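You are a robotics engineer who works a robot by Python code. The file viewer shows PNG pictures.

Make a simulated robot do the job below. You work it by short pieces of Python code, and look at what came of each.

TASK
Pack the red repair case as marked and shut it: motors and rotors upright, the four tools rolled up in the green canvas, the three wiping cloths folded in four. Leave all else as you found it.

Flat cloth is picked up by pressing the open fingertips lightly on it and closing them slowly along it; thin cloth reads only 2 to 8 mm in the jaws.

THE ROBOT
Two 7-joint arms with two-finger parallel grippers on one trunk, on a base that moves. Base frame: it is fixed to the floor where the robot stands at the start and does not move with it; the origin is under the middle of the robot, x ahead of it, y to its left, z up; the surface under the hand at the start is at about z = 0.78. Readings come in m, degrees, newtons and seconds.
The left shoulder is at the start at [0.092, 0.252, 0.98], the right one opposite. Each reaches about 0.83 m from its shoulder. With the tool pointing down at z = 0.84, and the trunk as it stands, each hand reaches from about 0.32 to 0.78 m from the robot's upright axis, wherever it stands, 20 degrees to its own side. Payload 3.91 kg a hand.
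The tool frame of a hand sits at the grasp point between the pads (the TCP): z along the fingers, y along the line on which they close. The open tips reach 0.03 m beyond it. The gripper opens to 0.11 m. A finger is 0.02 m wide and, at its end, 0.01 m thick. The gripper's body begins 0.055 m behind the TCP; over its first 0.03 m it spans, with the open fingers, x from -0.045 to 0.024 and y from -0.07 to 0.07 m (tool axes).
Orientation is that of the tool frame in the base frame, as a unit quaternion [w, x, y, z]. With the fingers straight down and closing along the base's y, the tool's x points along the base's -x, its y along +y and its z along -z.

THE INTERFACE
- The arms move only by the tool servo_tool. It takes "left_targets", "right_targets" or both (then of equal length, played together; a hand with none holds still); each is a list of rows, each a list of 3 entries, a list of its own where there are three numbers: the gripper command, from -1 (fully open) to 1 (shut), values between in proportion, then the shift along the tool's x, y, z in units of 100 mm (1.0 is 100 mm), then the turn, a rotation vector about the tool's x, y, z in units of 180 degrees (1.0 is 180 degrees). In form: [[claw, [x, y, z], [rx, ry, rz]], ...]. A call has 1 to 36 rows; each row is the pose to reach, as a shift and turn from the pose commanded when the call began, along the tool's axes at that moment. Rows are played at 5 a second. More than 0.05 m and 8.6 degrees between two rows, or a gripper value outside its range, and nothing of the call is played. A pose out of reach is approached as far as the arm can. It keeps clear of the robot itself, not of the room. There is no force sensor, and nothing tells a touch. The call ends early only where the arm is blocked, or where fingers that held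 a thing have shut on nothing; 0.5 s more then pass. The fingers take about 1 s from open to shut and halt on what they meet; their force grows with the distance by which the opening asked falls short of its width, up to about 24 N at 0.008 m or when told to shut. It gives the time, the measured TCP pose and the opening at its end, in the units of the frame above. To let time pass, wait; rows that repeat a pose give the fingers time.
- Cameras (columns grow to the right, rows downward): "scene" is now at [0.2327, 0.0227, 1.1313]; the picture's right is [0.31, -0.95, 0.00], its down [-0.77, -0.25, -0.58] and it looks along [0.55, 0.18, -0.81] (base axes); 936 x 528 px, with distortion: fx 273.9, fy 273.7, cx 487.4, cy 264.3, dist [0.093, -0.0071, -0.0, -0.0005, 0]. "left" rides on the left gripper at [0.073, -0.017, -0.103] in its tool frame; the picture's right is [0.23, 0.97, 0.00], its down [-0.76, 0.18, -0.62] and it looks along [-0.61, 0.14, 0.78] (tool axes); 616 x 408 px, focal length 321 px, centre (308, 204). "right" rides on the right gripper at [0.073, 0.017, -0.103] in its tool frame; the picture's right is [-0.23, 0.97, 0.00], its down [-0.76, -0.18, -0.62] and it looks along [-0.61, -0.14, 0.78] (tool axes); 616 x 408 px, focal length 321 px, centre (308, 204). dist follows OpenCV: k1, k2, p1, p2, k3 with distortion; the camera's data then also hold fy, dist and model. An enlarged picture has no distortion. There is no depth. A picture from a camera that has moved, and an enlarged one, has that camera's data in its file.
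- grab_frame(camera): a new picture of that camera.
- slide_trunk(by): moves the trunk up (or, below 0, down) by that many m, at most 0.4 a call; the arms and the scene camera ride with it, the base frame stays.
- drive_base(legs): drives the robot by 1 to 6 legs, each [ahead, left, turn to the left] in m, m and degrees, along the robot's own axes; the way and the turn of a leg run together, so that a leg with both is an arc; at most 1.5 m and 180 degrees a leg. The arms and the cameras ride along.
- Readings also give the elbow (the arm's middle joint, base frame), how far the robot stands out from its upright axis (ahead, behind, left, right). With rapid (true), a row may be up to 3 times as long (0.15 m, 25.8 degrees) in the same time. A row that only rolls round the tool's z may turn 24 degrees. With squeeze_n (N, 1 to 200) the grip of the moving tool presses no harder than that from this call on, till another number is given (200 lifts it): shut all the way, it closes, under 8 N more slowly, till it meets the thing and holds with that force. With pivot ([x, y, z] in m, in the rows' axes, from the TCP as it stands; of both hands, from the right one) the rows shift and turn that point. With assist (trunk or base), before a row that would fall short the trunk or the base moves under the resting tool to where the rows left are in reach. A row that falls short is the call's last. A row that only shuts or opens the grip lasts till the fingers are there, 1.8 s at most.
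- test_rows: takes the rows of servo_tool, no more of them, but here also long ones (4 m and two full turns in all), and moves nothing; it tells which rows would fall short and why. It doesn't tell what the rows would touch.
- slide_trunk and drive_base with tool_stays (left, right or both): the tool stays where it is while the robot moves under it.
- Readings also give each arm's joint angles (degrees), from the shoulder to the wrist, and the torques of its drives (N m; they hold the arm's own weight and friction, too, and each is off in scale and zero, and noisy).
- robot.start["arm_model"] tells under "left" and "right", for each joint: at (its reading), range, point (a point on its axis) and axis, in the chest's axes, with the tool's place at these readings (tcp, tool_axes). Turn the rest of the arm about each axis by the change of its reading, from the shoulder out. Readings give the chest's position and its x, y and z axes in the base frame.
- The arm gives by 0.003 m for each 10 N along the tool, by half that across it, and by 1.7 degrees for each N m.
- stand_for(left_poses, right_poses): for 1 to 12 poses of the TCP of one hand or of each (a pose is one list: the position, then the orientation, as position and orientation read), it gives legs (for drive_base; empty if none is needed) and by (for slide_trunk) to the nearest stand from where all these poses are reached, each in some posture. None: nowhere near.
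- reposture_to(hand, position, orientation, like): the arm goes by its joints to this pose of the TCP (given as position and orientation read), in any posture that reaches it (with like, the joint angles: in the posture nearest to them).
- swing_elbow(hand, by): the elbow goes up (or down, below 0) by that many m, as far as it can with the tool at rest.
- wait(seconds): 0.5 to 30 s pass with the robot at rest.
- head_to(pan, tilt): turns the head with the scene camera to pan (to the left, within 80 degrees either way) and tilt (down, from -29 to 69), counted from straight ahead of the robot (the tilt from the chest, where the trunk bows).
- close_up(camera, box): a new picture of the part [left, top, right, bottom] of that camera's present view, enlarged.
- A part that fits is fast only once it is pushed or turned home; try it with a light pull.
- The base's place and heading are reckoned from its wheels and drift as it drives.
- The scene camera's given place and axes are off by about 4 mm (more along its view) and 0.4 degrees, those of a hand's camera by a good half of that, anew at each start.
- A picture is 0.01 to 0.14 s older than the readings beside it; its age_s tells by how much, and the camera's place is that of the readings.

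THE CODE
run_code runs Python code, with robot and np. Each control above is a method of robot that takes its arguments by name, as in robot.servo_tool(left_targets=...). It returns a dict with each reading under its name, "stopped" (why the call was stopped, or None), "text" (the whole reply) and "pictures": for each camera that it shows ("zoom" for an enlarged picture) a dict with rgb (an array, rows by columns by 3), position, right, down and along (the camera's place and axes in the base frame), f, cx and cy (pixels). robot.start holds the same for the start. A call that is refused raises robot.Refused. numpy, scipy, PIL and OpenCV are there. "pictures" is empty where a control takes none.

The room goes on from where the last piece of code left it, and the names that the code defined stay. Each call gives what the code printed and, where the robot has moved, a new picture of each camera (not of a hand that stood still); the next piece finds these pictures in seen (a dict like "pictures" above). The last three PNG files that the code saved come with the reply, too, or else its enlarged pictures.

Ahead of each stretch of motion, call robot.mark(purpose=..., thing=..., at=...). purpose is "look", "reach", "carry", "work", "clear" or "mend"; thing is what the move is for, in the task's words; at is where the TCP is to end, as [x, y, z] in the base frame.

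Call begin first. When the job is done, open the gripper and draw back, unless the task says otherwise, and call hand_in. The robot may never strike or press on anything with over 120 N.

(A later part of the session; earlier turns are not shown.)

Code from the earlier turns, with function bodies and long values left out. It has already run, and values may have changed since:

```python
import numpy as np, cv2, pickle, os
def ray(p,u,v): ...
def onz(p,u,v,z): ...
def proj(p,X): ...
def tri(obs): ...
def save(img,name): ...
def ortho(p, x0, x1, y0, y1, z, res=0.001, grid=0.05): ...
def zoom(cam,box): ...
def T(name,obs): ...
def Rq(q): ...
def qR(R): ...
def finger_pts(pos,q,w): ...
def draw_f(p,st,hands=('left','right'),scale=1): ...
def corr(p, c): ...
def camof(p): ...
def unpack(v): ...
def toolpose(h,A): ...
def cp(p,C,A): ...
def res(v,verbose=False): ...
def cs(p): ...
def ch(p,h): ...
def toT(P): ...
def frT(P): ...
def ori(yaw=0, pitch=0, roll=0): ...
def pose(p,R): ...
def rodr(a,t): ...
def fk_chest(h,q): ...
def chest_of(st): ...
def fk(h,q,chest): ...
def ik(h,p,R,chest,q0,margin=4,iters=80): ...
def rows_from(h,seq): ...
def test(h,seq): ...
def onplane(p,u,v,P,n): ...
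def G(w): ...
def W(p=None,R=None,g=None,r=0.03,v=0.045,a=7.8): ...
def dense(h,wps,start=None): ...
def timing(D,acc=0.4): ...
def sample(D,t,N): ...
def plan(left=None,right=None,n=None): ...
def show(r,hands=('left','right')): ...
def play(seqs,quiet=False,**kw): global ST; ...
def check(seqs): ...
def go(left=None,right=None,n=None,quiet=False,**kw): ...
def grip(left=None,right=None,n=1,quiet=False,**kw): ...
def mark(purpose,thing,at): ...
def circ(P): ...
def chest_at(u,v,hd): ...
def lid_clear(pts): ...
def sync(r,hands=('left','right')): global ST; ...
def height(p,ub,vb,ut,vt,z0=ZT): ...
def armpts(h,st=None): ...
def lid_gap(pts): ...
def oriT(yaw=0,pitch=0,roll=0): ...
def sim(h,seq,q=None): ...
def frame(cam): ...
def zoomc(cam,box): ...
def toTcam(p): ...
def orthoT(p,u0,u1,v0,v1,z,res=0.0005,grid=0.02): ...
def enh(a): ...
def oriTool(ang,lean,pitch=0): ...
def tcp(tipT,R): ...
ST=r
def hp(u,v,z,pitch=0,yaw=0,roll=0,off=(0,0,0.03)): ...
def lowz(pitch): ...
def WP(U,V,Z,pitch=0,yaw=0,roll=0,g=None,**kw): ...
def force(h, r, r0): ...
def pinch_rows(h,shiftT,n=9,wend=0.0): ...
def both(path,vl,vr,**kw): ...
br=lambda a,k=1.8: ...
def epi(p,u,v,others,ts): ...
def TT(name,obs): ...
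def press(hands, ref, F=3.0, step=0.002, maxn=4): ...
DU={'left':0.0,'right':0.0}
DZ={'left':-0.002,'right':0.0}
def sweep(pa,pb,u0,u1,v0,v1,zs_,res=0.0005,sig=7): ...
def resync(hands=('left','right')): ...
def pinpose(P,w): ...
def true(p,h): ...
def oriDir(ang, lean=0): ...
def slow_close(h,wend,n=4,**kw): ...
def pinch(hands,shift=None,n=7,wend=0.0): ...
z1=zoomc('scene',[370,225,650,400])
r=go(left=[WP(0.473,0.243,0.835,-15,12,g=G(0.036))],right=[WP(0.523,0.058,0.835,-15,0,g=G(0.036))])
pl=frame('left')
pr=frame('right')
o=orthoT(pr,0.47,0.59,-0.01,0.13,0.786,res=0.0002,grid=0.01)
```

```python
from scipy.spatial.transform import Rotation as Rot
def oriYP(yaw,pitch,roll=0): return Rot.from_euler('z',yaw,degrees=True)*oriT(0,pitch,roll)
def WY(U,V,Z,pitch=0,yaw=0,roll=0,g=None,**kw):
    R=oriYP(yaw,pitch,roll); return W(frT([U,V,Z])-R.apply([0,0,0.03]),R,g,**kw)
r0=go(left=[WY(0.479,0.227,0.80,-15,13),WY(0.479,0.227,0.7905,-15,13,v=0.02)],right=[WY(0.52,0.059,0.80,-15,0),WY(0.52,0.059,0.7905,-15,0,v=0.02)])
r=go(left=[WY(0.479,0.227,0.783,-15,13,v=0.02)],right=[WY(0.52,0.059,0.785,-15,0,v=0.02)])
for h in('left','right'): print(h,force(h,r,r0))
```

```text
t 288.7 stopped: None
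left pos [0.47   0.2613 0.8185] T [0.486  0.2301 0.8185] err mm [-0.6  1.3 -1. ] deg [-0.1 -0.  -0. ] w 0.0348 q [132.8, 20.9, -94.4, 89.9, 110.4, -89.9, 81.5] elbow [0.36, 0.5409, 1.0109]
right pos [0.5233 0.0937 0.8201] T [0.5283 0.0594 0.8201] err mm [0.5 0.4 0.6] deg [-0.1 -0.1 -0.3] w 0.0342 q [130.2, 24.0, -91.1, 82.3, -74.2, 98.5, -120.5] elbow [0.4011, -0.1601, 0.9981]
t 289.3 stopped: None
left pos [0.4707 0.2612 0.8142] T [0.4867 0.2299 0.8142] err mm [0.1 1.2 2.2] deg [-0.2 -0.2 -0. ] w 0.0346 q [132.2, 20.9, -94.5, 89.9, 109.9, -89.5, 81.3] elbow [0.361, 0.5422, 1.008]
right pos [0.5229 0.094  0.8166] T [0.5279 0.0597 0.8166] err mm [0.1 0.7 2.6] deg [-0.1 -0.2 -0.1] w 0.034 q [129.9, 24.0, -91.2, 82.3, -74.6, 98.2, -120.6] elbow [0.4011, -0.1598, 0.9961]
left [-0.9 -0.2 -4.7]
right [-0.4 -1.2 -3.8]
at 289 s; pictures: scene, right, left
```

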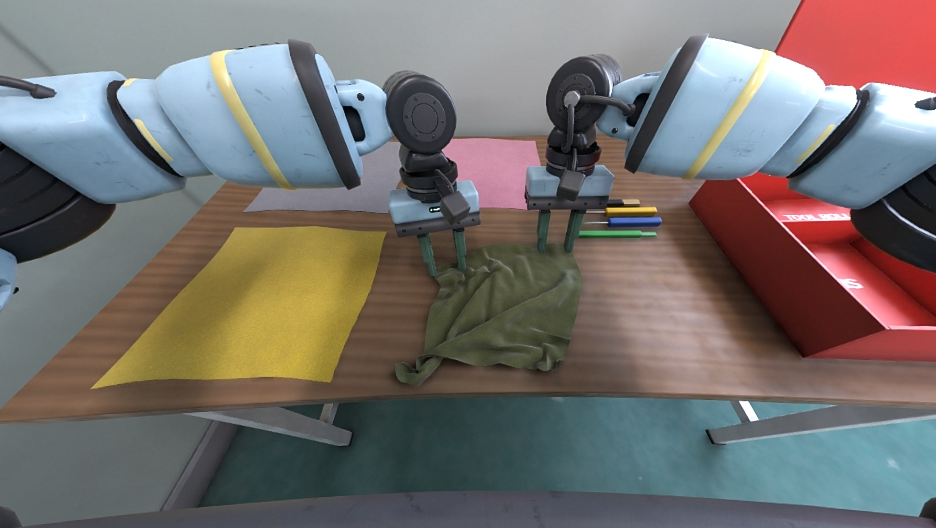

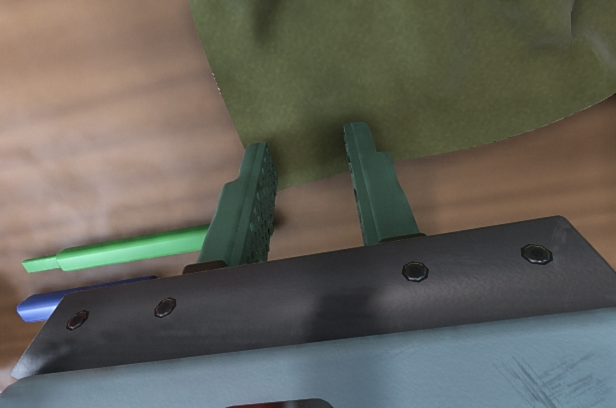

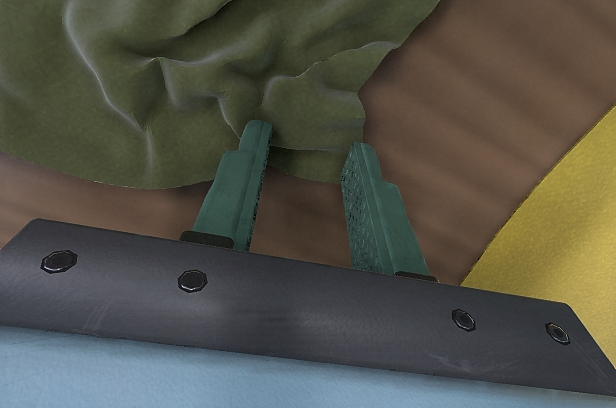

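```python
mark('work','green canvas',frT([0.50,0.25,1.08]))
r=pinch(['left','right'],{'left':[0.002,-0.007,0.0005],'right':[0,0.008,0.0005]},n=9,wend=0.001)
r=go(left=[WY(0.485,0.224,0.83,-15,8)],right=[WY(0.51,0.07,0.832,-15,0)])
for h in('left','right'): print(h,force(h,r,r0))
z1=zoomc('scene',[370,200,650,400]); save(br(z1['rgb'],1.5),'z1.png')
```

```text
t 291.5 stopped: None
left pos [0.4731 0.254  0.814 ] T [0.4887 0.2226 0.814 ] err mm [0.  0.9 1.5] deg [-0.3 -0.2  0.2] w 0.0023 q [132.9, 19.6, -95.6, 88.5, 110.8, -88.5, 81.1] elbow [0.363, 0.5341, 1.0119]
right pos [0.5224 0.1021 0.8168] T [0.5279 0.0678 0.8168] err mm [0.1 0.8 2.3] deg [ 0.2 -0.   0.1] w 0.0021 q [129.6, 22.8, -91.0, 81.5, -74.5, 98.1, -120.4] elbow [0.4032, -0.1529, 0.9961]
t 292.6 stopped: None
left pos [0.4766 0.257  0.8589] T [0.4923 0.2254 0.8589] err mm [-0.4  0.3 -0.1] deg [ 0.3 -0.2 -0.2] w 0.0023 q [136.2, 18.6, -92.7, 86.1, 113.2, -94.7, 76.0] elbow [0.3622, 0.5291, 1.033]
right pos [0.5118 0.1037 0.8618] T [0.5175 0.0701 0.8618] err mm [-0.3  0.1  0.8] deg [0.  0.1 0.1] w 0.0021 q [133.9, 23.2, -89.6, 83.3, -70.6, 101.2, -117.9] elbow [0.3999, -0.155, 1.021]
left [1.  1.7 0.4]
right [ 1.2 -1.1 -0.9]
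at 293 s; pictures: scene, right, left, z1.png
```

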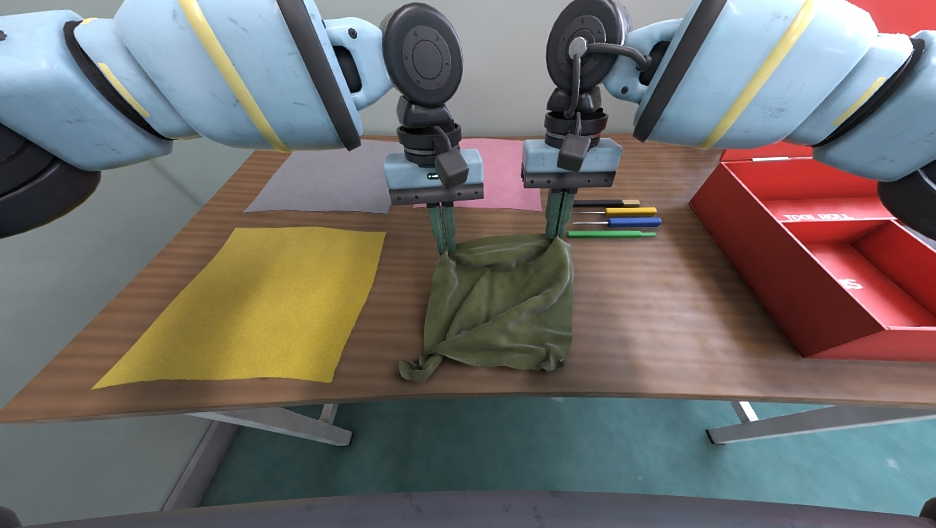

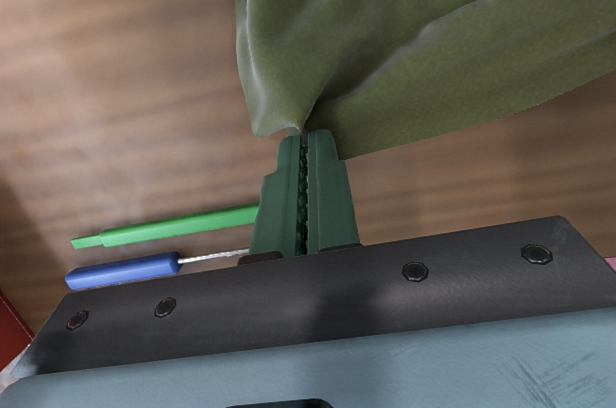

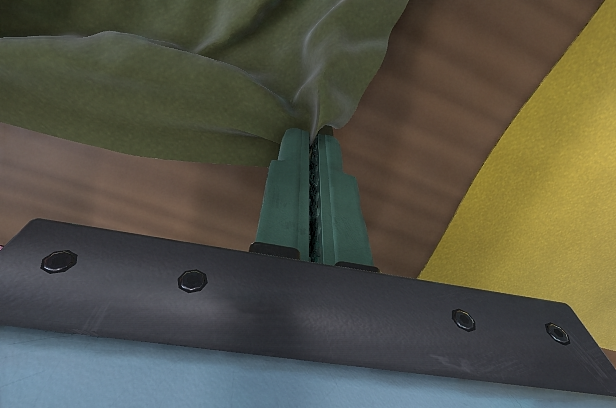

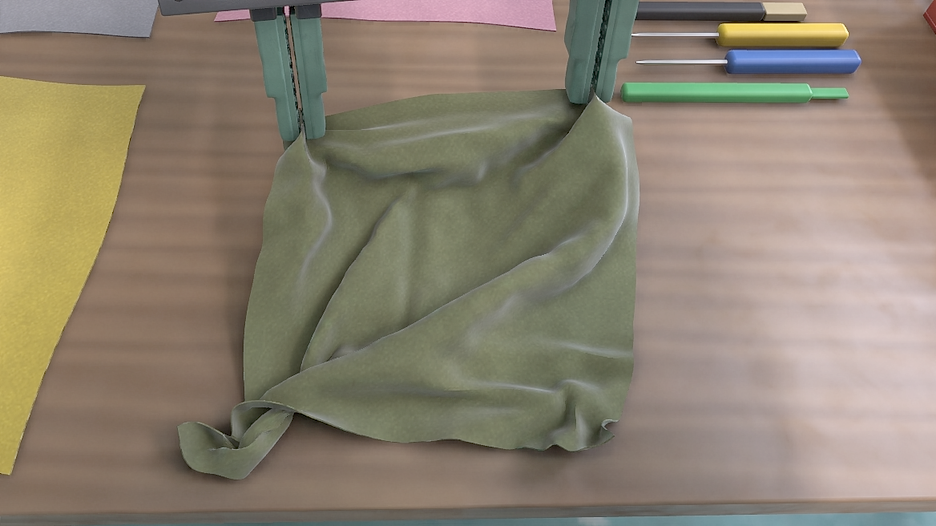

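```python
for (u,z,pt) in [(0.42,1.05,-15),(0.42,1.05,0),(0.42,1.05,20),(0.42,1.05,40)]:
    s=plan(left=[WY(0.46,0.25,0.92,(pt-15)/2,0),WY(u,0.261,z,pt,0)],right=[WY(0.46,0.092,0.922,(pt-15)/2,0),WY(u,0.10,z+0.002,pt,0)])
    print(u,z,pt,check(s)[:300])
    for h in s:
        o=sim(h,s[h]); print(h,np.round(o[-1][0]),np.round(o[-1][1],4))
```

```text
0.42 1.05 -15 every row is in reach
left [ 162.   21.  -90.   83.  136. -111.   71.] 0.0002
right [ 161.   19.  -89.   82.  -44.  111. -108.] 0.0002
0.42 1.05 0 every row is in reach
left [ 159.   24.  -80.   94.  123. -109.   78.] 0.0001
right [ 157.   22.  -77.   93.  -59.  111. -100.] 0.0001
0.42 1.05 20 left hand would fall short: row 6, 7, 8 (row 6: the arm would meet the robot's body; short by 0.01 m and 1.0 degrees; the last pose is in reach with the trunk moved by 0.1 m; with assist the robot looks for a place from which the rows are in reach)
right hand would fall short: row 6, 7, 8 (row 6: th
left [ 164.   28.  -80.  109.  111. -101.   85.] 0.0001
right [161.  25. -77. 108. -71. 104. -94.] 0.0001
0.42 1.05 40 left hand would fall short: row 8, 9, 10 (row 8: the arm would meet the robot's body; short by 0.032 m and 7.0 degrees; the last pose is in reach with the trunk moved by 0.1 m; with assist the robot looks for a place from which the rows are in reach)
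right hand would fall short: row 7, 8, 9, 10 (row
left [166.  30. -80. 124.  95. -99.  95.] 0.0001
right [165.  27. -78. 122. -86. 100. -85.] 0.0001
at 293 s; pictures: scene
```

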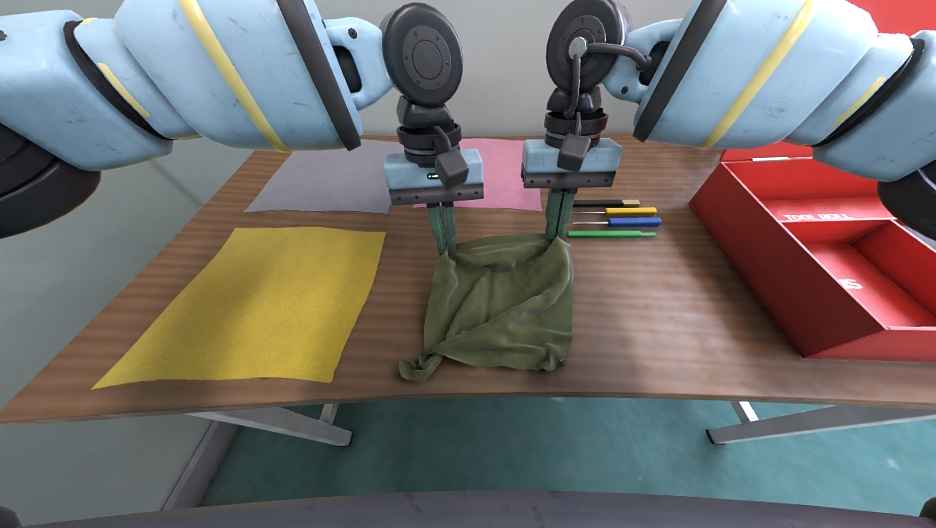

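```python
for (u,z,pt) in [(0.345,1.05,-25),(0.345,1.05,-35),(0.36,1.05,-20)]:
    s=plan(left=[WY(0.43,0.25,0.93,-18,0),WY(u,0.261,z,pt,0)],right=[WY(0.43,0.092,0.932,-18,0),WY(u,0.10,z+0.002,pt,0)])
    t=check(s); print(u,z,pt,t[:300])
    if 'fall short' not in t: break
r=play(s)
for h in('left','right'): print(h,force(h,r,r0))
```

```text
0.345 1.05 -25 left hand would fall short: row 9 (row 9: the arm would meet the robot's body; short by 0.008 m and 0.0 degrees; the last pose is in reach with the trunk moved by 0.05 m; with assist the robot looks for a place from which the rows are in reach)
right hand would fall short: row 9 (row 9: the arm woul
0.345 1.05 -35 every row is in reach
t 294.9 stopped: None
left pos [0.3444 0.2849 1.0743] T [0.3623 0.2618 1.0743] err mm [-0.   0.8 -0.3] deg [0.1 0.1 0.1] w 0.0023 q [151.8, 22.8, -80.1, 89.6, 151.5, -115.0, 87.4] elbow [0.3259, 0.55, 1.12]
right pos [0.3548 0.1237 1.0778] T [0.3621 0.1003 1.0778] err mm [-0.1  0.3  1.2] deg [-0.   0.3  0.1] w 0.0021 q [152.7, 20.5, -80.9, 87.7, -28.0, 114.5, -93.2] elbow [0.3721, -0.143, 1.1262]
left [ 5.8 -2.5 -4. ]
right [ 9.8 -0.6 -1.8]
at 295 s; pictures: scene, right, left
```

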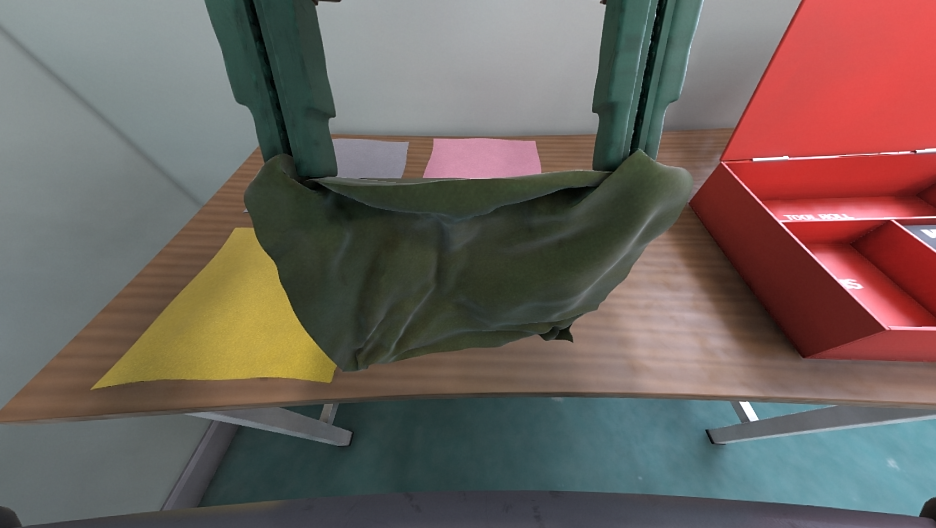

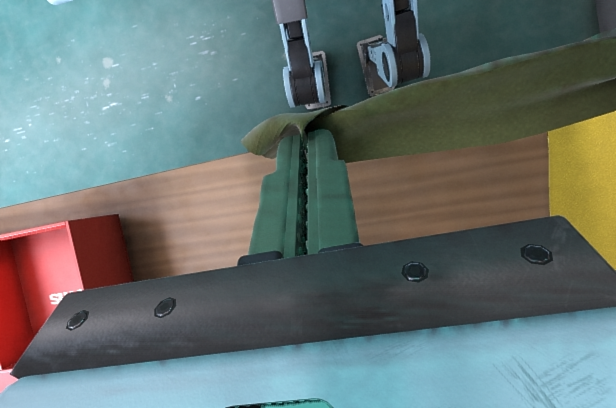

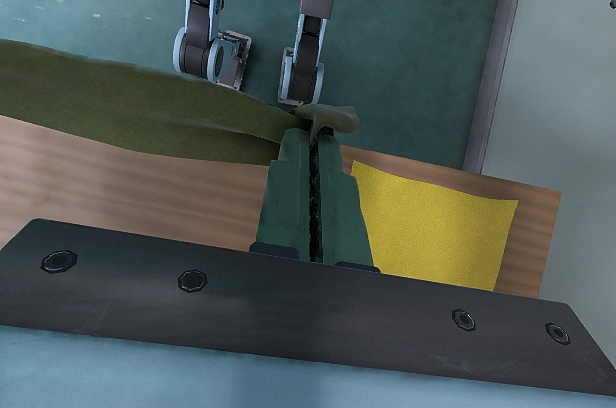

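```python
z1=zoomc('scene',[280,230,620,400]); save(br(z1['rgb'],2.0),'z1.png')
z2=zoomc('left',[0,0,400,265]); save(br(z2['rgb'],1.8),'z2.png')
```

```text
at 298 s; pictures: z1.png, z2.png
```

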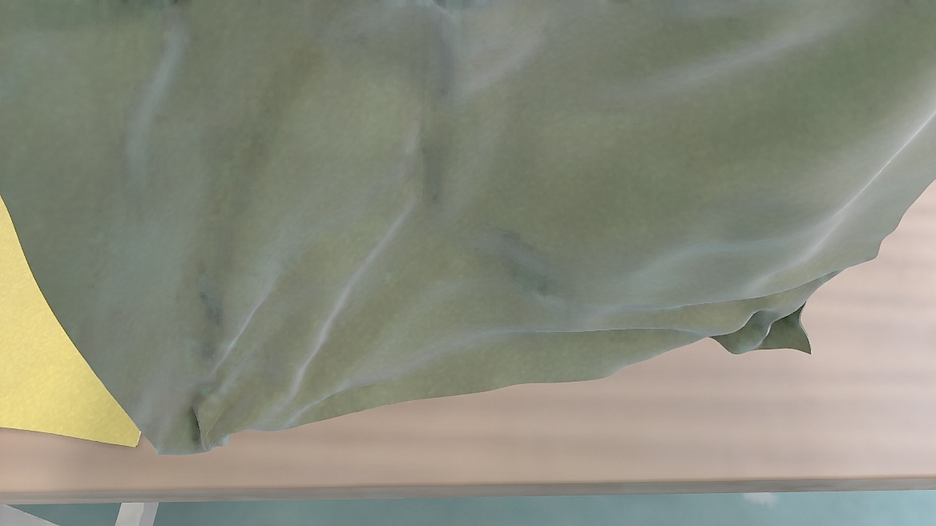

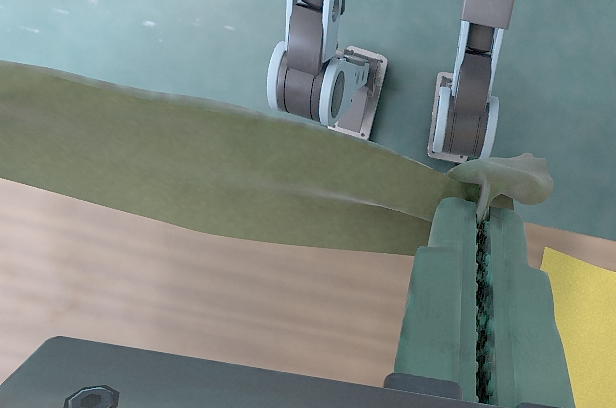

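```python
mark('work','green canvas',frT([0.59,0.26,0.82]))
path=[(0.375,1.005,-35),(0.48,0.905,-30),(0.565,0.82,-22),(0.585,0.795,-18)]
r=go(left=[WY(u,0.261,z-0.002,pt,0,v=0.035) for u,z,pt in path],right=[WY(u,0.10,z,pt,0,v=0.035) for u,z,pt in path])
z1=zoomc('scene',[340,190,680,400]); save(br(z1['rgb'],1.6),'z1.png')
o=orthoT(z1,0.28,0.64,0.0,0.36,0.785,res=0.0004); save(br(np.array(o),1.5),'o.png')
```

```text
t 301.1 stopped: None
left pos [0.5763 0.2991 0.8214] T [0.5946 0.2609 0.8214] err mm [ 0.3 -0.1 -0.1] deg [-0.4 -0.2 -0.2] w 0.0023 q [133.6, 8.6, -100.5, 51.9, 113.5, -99.7, 42.8] elbow [0.3767, 0.473, 1.0139]
right pos [0.5864 0.1401 0.8237] T [0.5943 0.1016 0.8237] err mm [-0.1  1.5  0.2] deg [ 0.4 -0.   0.1] w 0.0021 q [134.5, 6.1, -102.6, 49.7, -64.1, 99.2, -137.4] elbow [0.4111, -0.0581, 1.0181]
at 301 s; pictures: scene, right, left, z1.png, o.png
```

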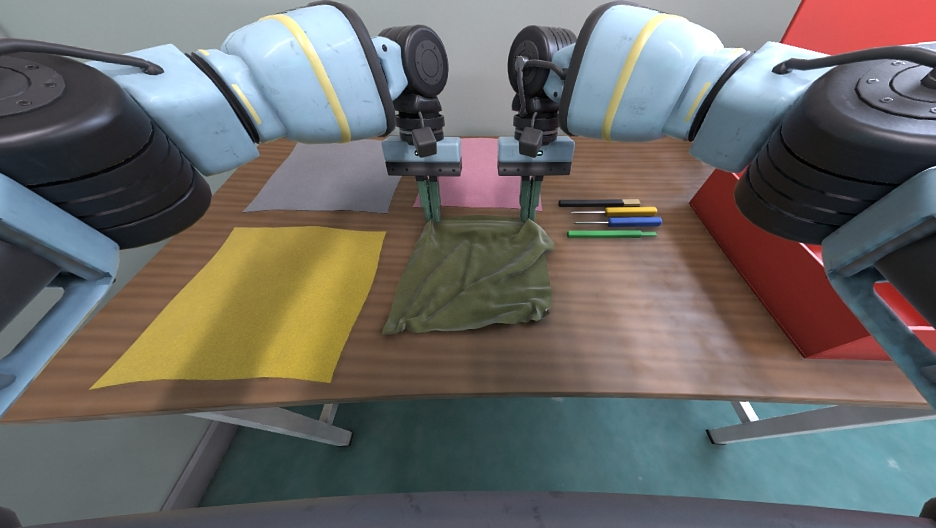

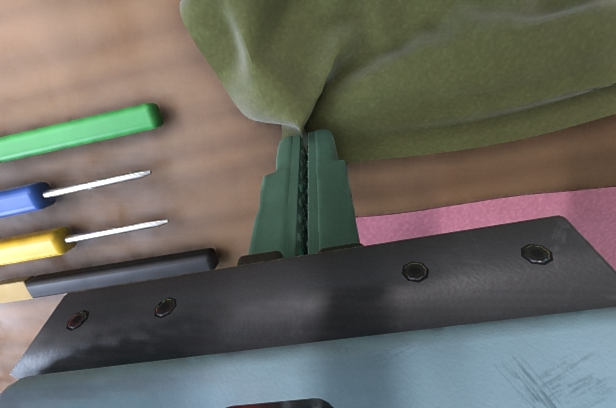

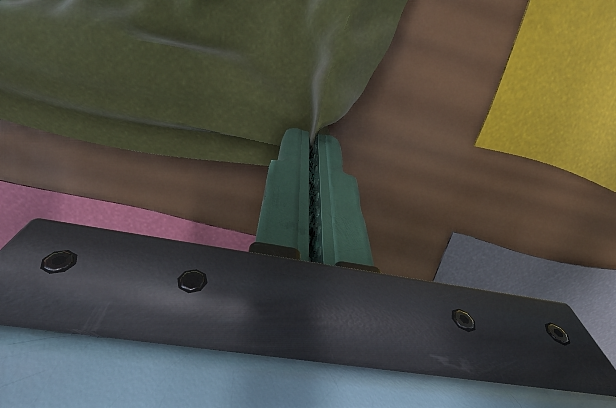

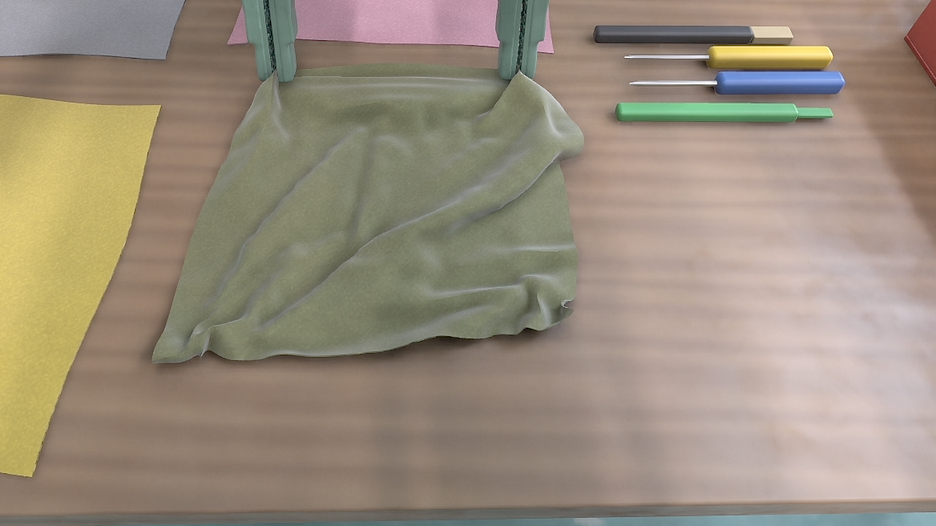

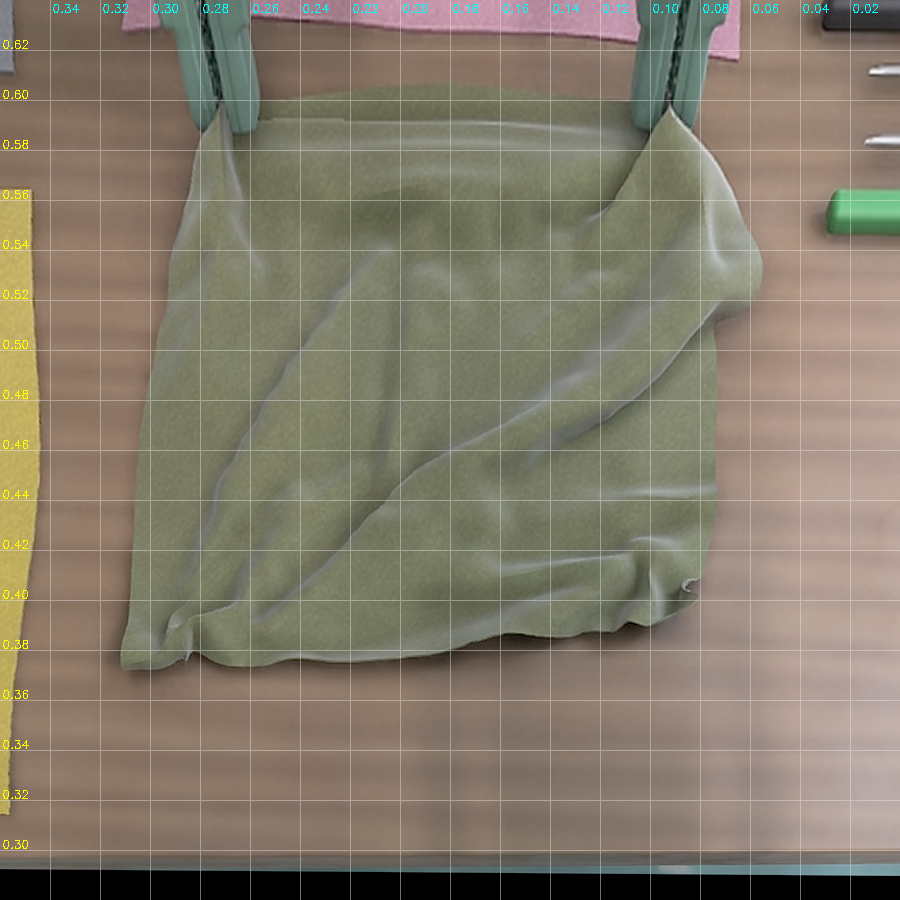

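```python
mark('clear','green canvas',frT([0.55,0.33,0.93]))
r=go(left=[WY(0.586,0.261,0.7865,-16,0,v=0.02),WY(0.586,0.277,0.7865,-16,0,g=G(0.034),v=0.005,r=0.001)],right=[WY(0.586,0.10,0.789,-16,0,v=0.02),WY(0.586,0.084,0.789,-16,0,g=G(0.034),v=0.005,r=0.001)])
mark('reach','the four tools',frT([0.5925,-0.062,0.86]))
r=go(left=[WY(0.588,0.279,0.83,-15,0),WY(0.56,0.36,0.90,-10,0)],right=[WY(0.588,0.082,0.83,-15,0),WY(0.59,-0.02,0.86,0,-60,g=G(0.08)),WY(0.5925,-0.062,0.83,0,-90,g=G(0.106))])
z1=zoomc('scene',[340,190,680,400]); save(br(z1['rgb'],1.6),'z1.png')
o=orthoT(z1,0.28,0.64,0.0,0.36,0.785,res=0.0004); save(br(np.array(o),1.5),'o.png')
pr=frame('right'); o=orthoT(pr,0.52,0.66,-0.16,0.06,0.793,res=0.00025,grid=0.01); save(br(np.array(o),1.3),'or.png')
```

```text
t 302.4 stopped: None
left pos [0.5753 0.3159 0.815 ] T [0.5947 0.2777 0.815 ] err mm [ 0.4  0.7 -0.3] deg [ 0.1 -0.2  0.2] w 0.0342 q [134.6, 12.2, -102.7, 57.3, 113.2, -96.4, 43.9] elbow [0.373, 0.4929, 1.019]
right pos [0.5876 0.1232 0.8184] T [0.5944 0.0846 0.8184] err mm [0.1 0.6 0.6] deg [-0.  -0.   0.2] w 0.0338 q [134.8, 9.8, -103.0, 55.0, -65.8, 96.7, -136.3] elbow [0.4109, -0.079, 1.02]
t 305.9 stopped: None
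left pos [0.5402 0.3974 0.9297] T [0.565  0.3613 0.9297] err mm [-0.3  1.3  0.2] deg [-0.  -0.   0.1] w 0.0342 q [146.5, 28.6, -98.8, 74.9, 113.7, -102.3, 47.0] elbow [0.327, 0.582, 1.0801]
right pos [ 0.5952 -0.0228  0.86  ] T [ 0.5924 -0.0616  0.86  ] err mm [-0.1  0.4  0. ] deg [ 0.3 -0.2  0.1] w 0.1045 q [149.2, 34.9, -113.8, 81.9, -70.2, 82.3, -48.3] elbow [0.3608, -0.223, 1.08]
at 306 s; pictures: scene, right, left, z1.png, o.png, or.png
```

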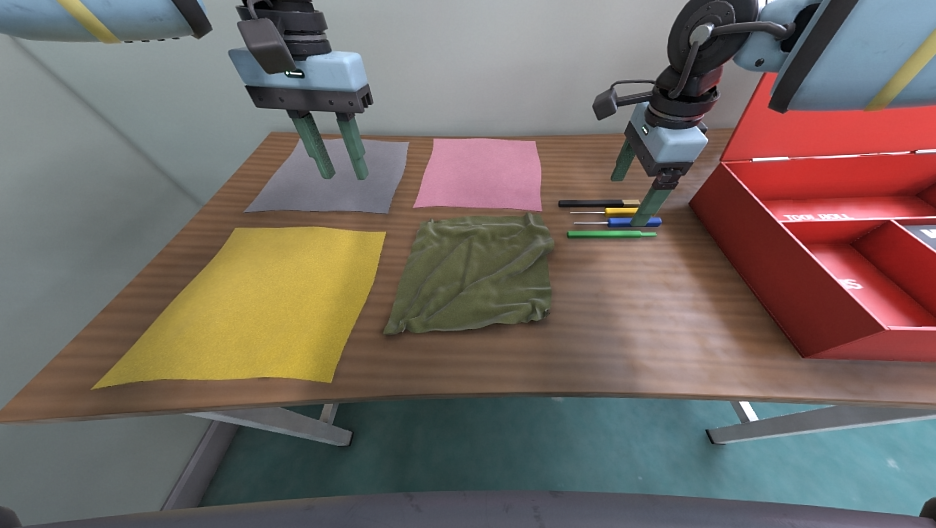

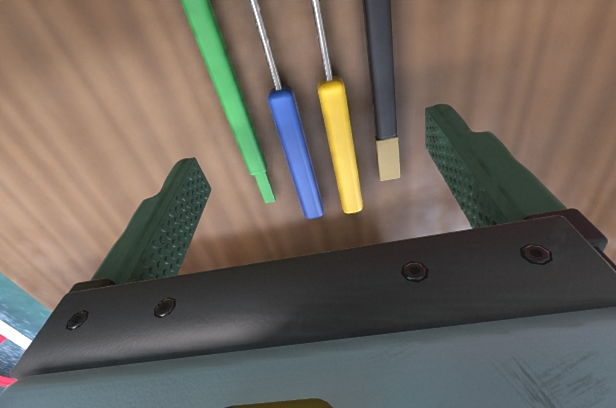

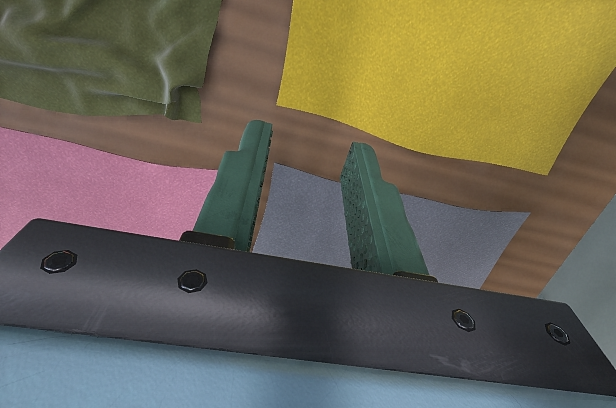

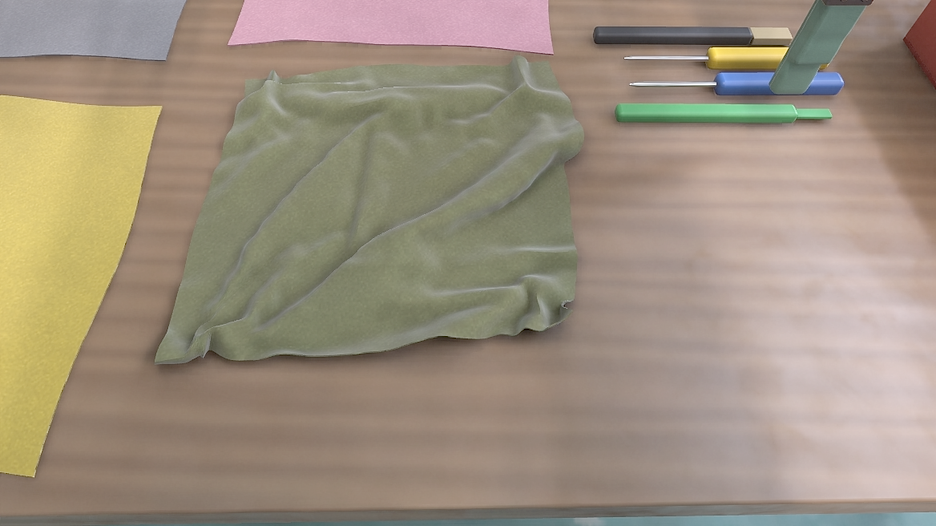

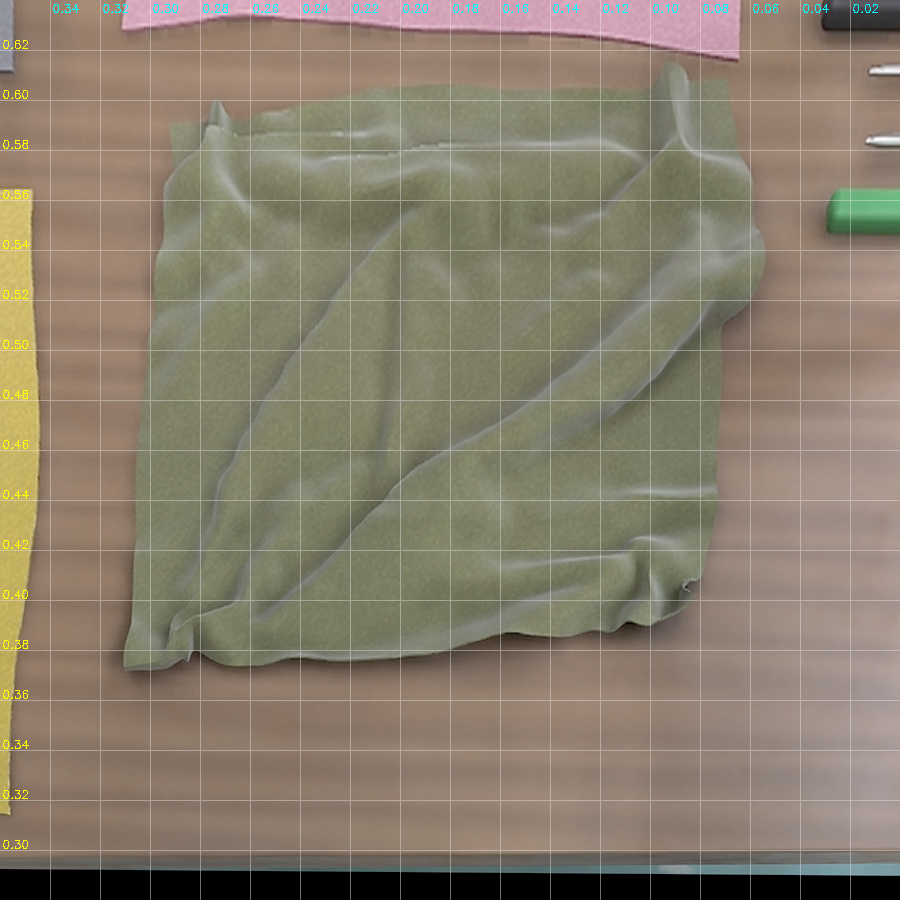

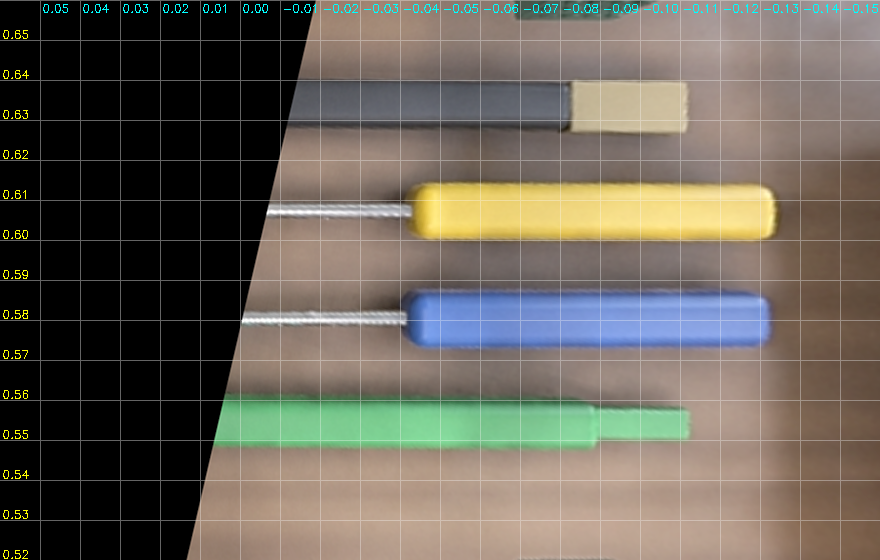

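```python
r=go(right=[WP(0.594,-0.053,0.80,0,-90),WP(0.594,-0.053,0.785,0,-90,v=0.02)])
r=pinch(['right'],n=7,wend=0.045)
pr=frame('right'); save(pr['rgb'],'r.png')
```

```text
t 306.9 stopped: None
right pos [ 0.5958 -0.0134  0.8152] T [ 0.5937 -0.0522  0.8152] err mm [-0.4  0.7  0.2] deg [ 0.3 -0.2  0.2] w 0.1045 q [146.0, 33.5, -116.4, 82.7, -71.7, 77.0, -46.9] elbow [0.3692, -0.2161, 1.0641]
t 314.5 stopped: None
right pos [ 0.5959 -0.0139  0.815 ] T [ 0.5937 -0.0527  0.815 ] err mm [-0.3  0.2 -0. ] deg [ 0.3 -0.2  0.2] w 0.0505 q [146.0, 33.6, -116.4, 82.7, -71.7, 77.0, -47.0] elbow [0.3692, -0.2161, 1.0641]
at 315 s; pictures: scene, right, r.png
```

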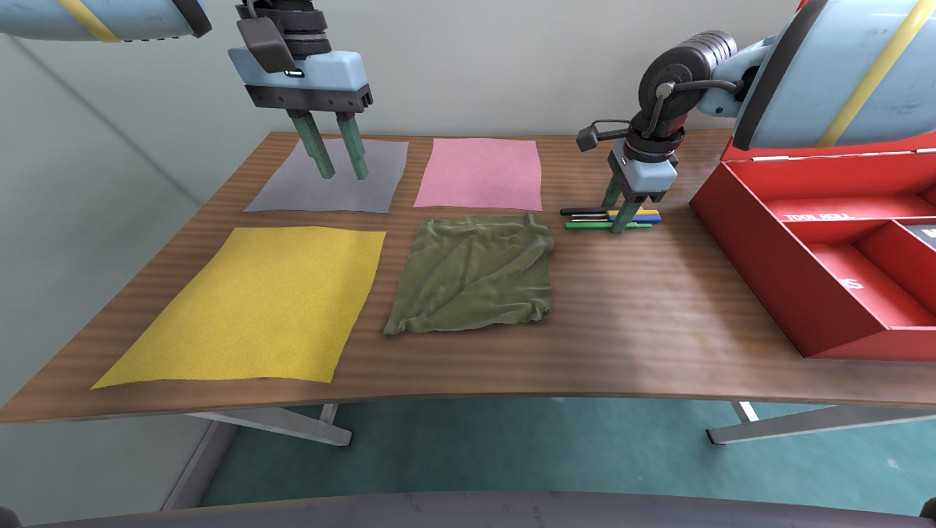

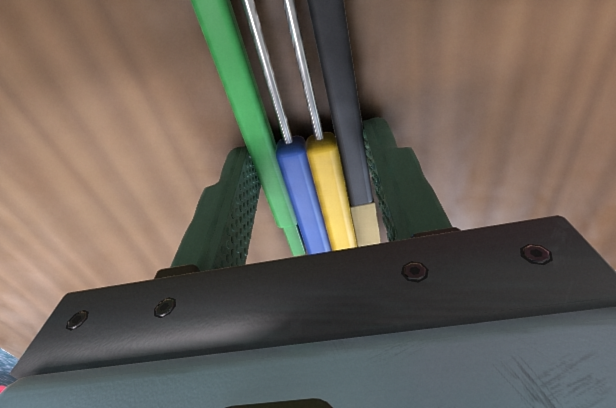

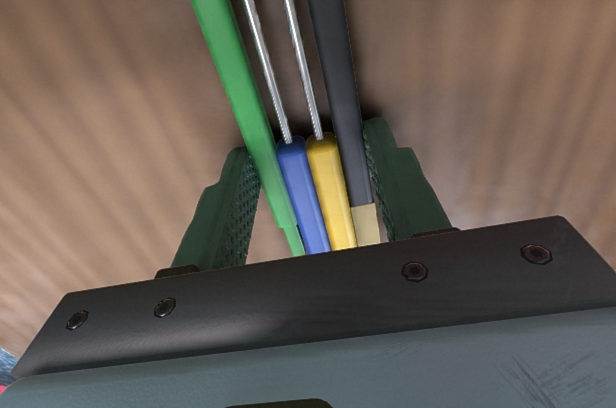

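```python
mark('carry','the four tools',frT([0.52,0.182,0.818]))
r=go(right=[WP(0.594,-0.053,0.812,0,-90,v=0.025),WP(0.56,0.05,0.822,0,-90),WP(0.52,0.182,0.815,0,-90,v=0.035)])
z1=zoomc('scene',[340,190,680,400]); save(br(z1['rgb'],1.6),'z1.png')
pl=frame('left')
```

```text
t 316.8 stopped: None
right pos [0.5071 0.2164 0.8457] T [0.5201 0.1829 0.8457] err mm [0.1 0.9 0.7] deg [0.  0.  0.1] w 0.0505 q [148.2, 7.0, -109.7, 83.0, -66.1, 76.9, -20.7] elbow [0.3941, -0.0649, 1.0931]
at 317 s; pictures: scene, right, z1.png
```

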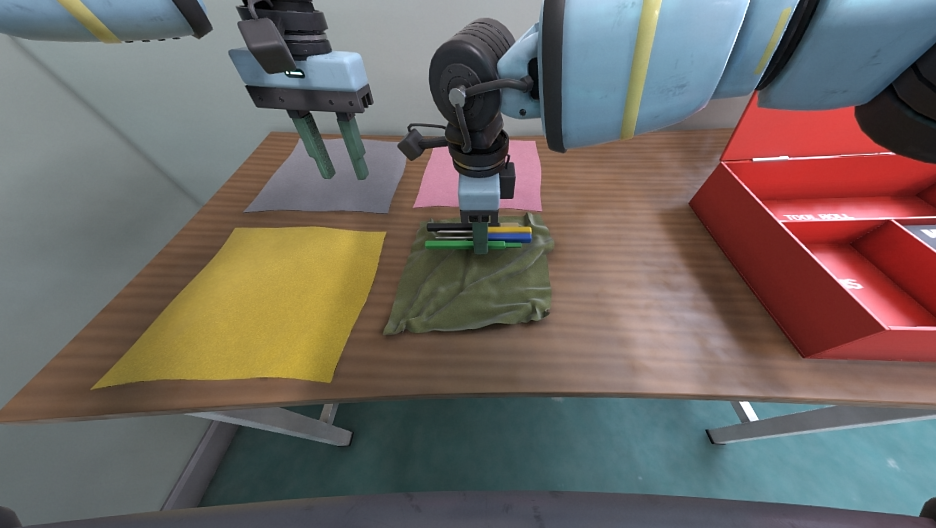

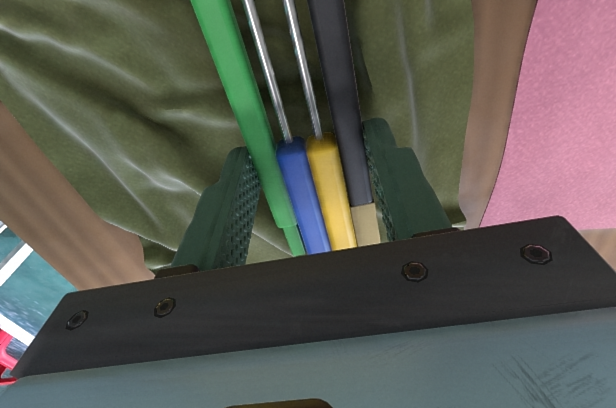

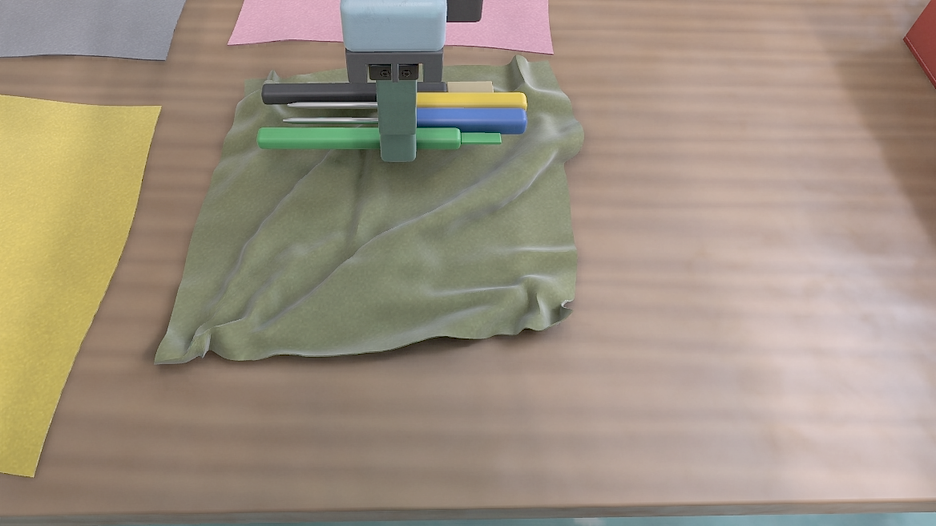

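```python
r0=ST
r=go(right=[WP(0.52,0.180,0.7875,0,-90,v=0.018)])
print(force('right',r,r0))
r=grip(right=G(0.06))
mark('reach','green canvas',frT([0.59,0.095,0.86]))
r=go(right=[WP(0.52,0.180,0.825,0,-90),WY(0.56,0.125,0.85,-8,-30,g=G(0.04)),WY(0.59,0.097,0.835,-15,0,g=G(0.036))],
     left=[WY(0.565,0.35,0.89,-10,0),WY(0.57,0.31,0.87,-12,0),WY(0.579,0.264,0.835,-15,0,g=G(0.036))])
z1=zoomc('scene',[340,190,680,400]); save(br(z1['rgb'],1.6),'z1.png')
pl=frame('left'); pr=frame('right')
o=orthoT(pl,0.52,0.64,0.20,0.34,0.784,res=0.0002,grid=0.01); save(br(np.array(o),1.4),'ol.png')
o=orthoT(pr,0.52,0.64,0.03,0.17,0.786,res=0.0002,grid=0.01); save(br(np.array(o),1.4),'or.png')
```

```text
t 317.7 stopped: None
right pos [0.5069 0.2139 0.8181] T [0.5198 0.1804 0.8181] err mm [-0.3  0.4  0.6] deg [-0.   0.2  0.2] w 0.0505 q [145.9, 7.2, -111.1, 84.1, -68.4, 74.5, -20.0] elbow [0.3977, -0.0661, 1.0799]
[ 0.2  0.5 -1.3]
t 318.3 stopped: None
right pos [0.5069 0.2139 0.8181] T [0.5198 0.1804 0.8181] err mm [-0.3  0.4  0.6] deg [0.2 0.  0.2] w 0.0606 q [145.9, 7.2, -111.1, 84.1, -68.4, 74.5, -19.9] elbow [0.3977, -0.0661, 1.0799]
t 321.8 stopped: None
left pos [0.5683 0.3028 0.8641] T [0.5868 0.2651 0.8641] err mm [0.  1.1 0.1] deg [ 0.2 -0.   0.1] w 0.0342 q [138.4, 11.7, -99.7, 58.5, 114.2, -100.3, 46.9] elbow [0.37, 0.4901, 1.0421]
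right pos [0.5904 0.1363 0.8649] T [0.598  0.0975 0.8649] err mm [0.2 0.5 0.9] deg [ 0.2 -0.   0.1] w 0.0355 q [137.8, 7.3, -99.5, 51.3, -66.0, 101.4, -135.9] elbow [0.4079, -0.0652, 1.0377]
at 322 s; pictures: scene, right, left, z1.png, ol.png, or.png
```

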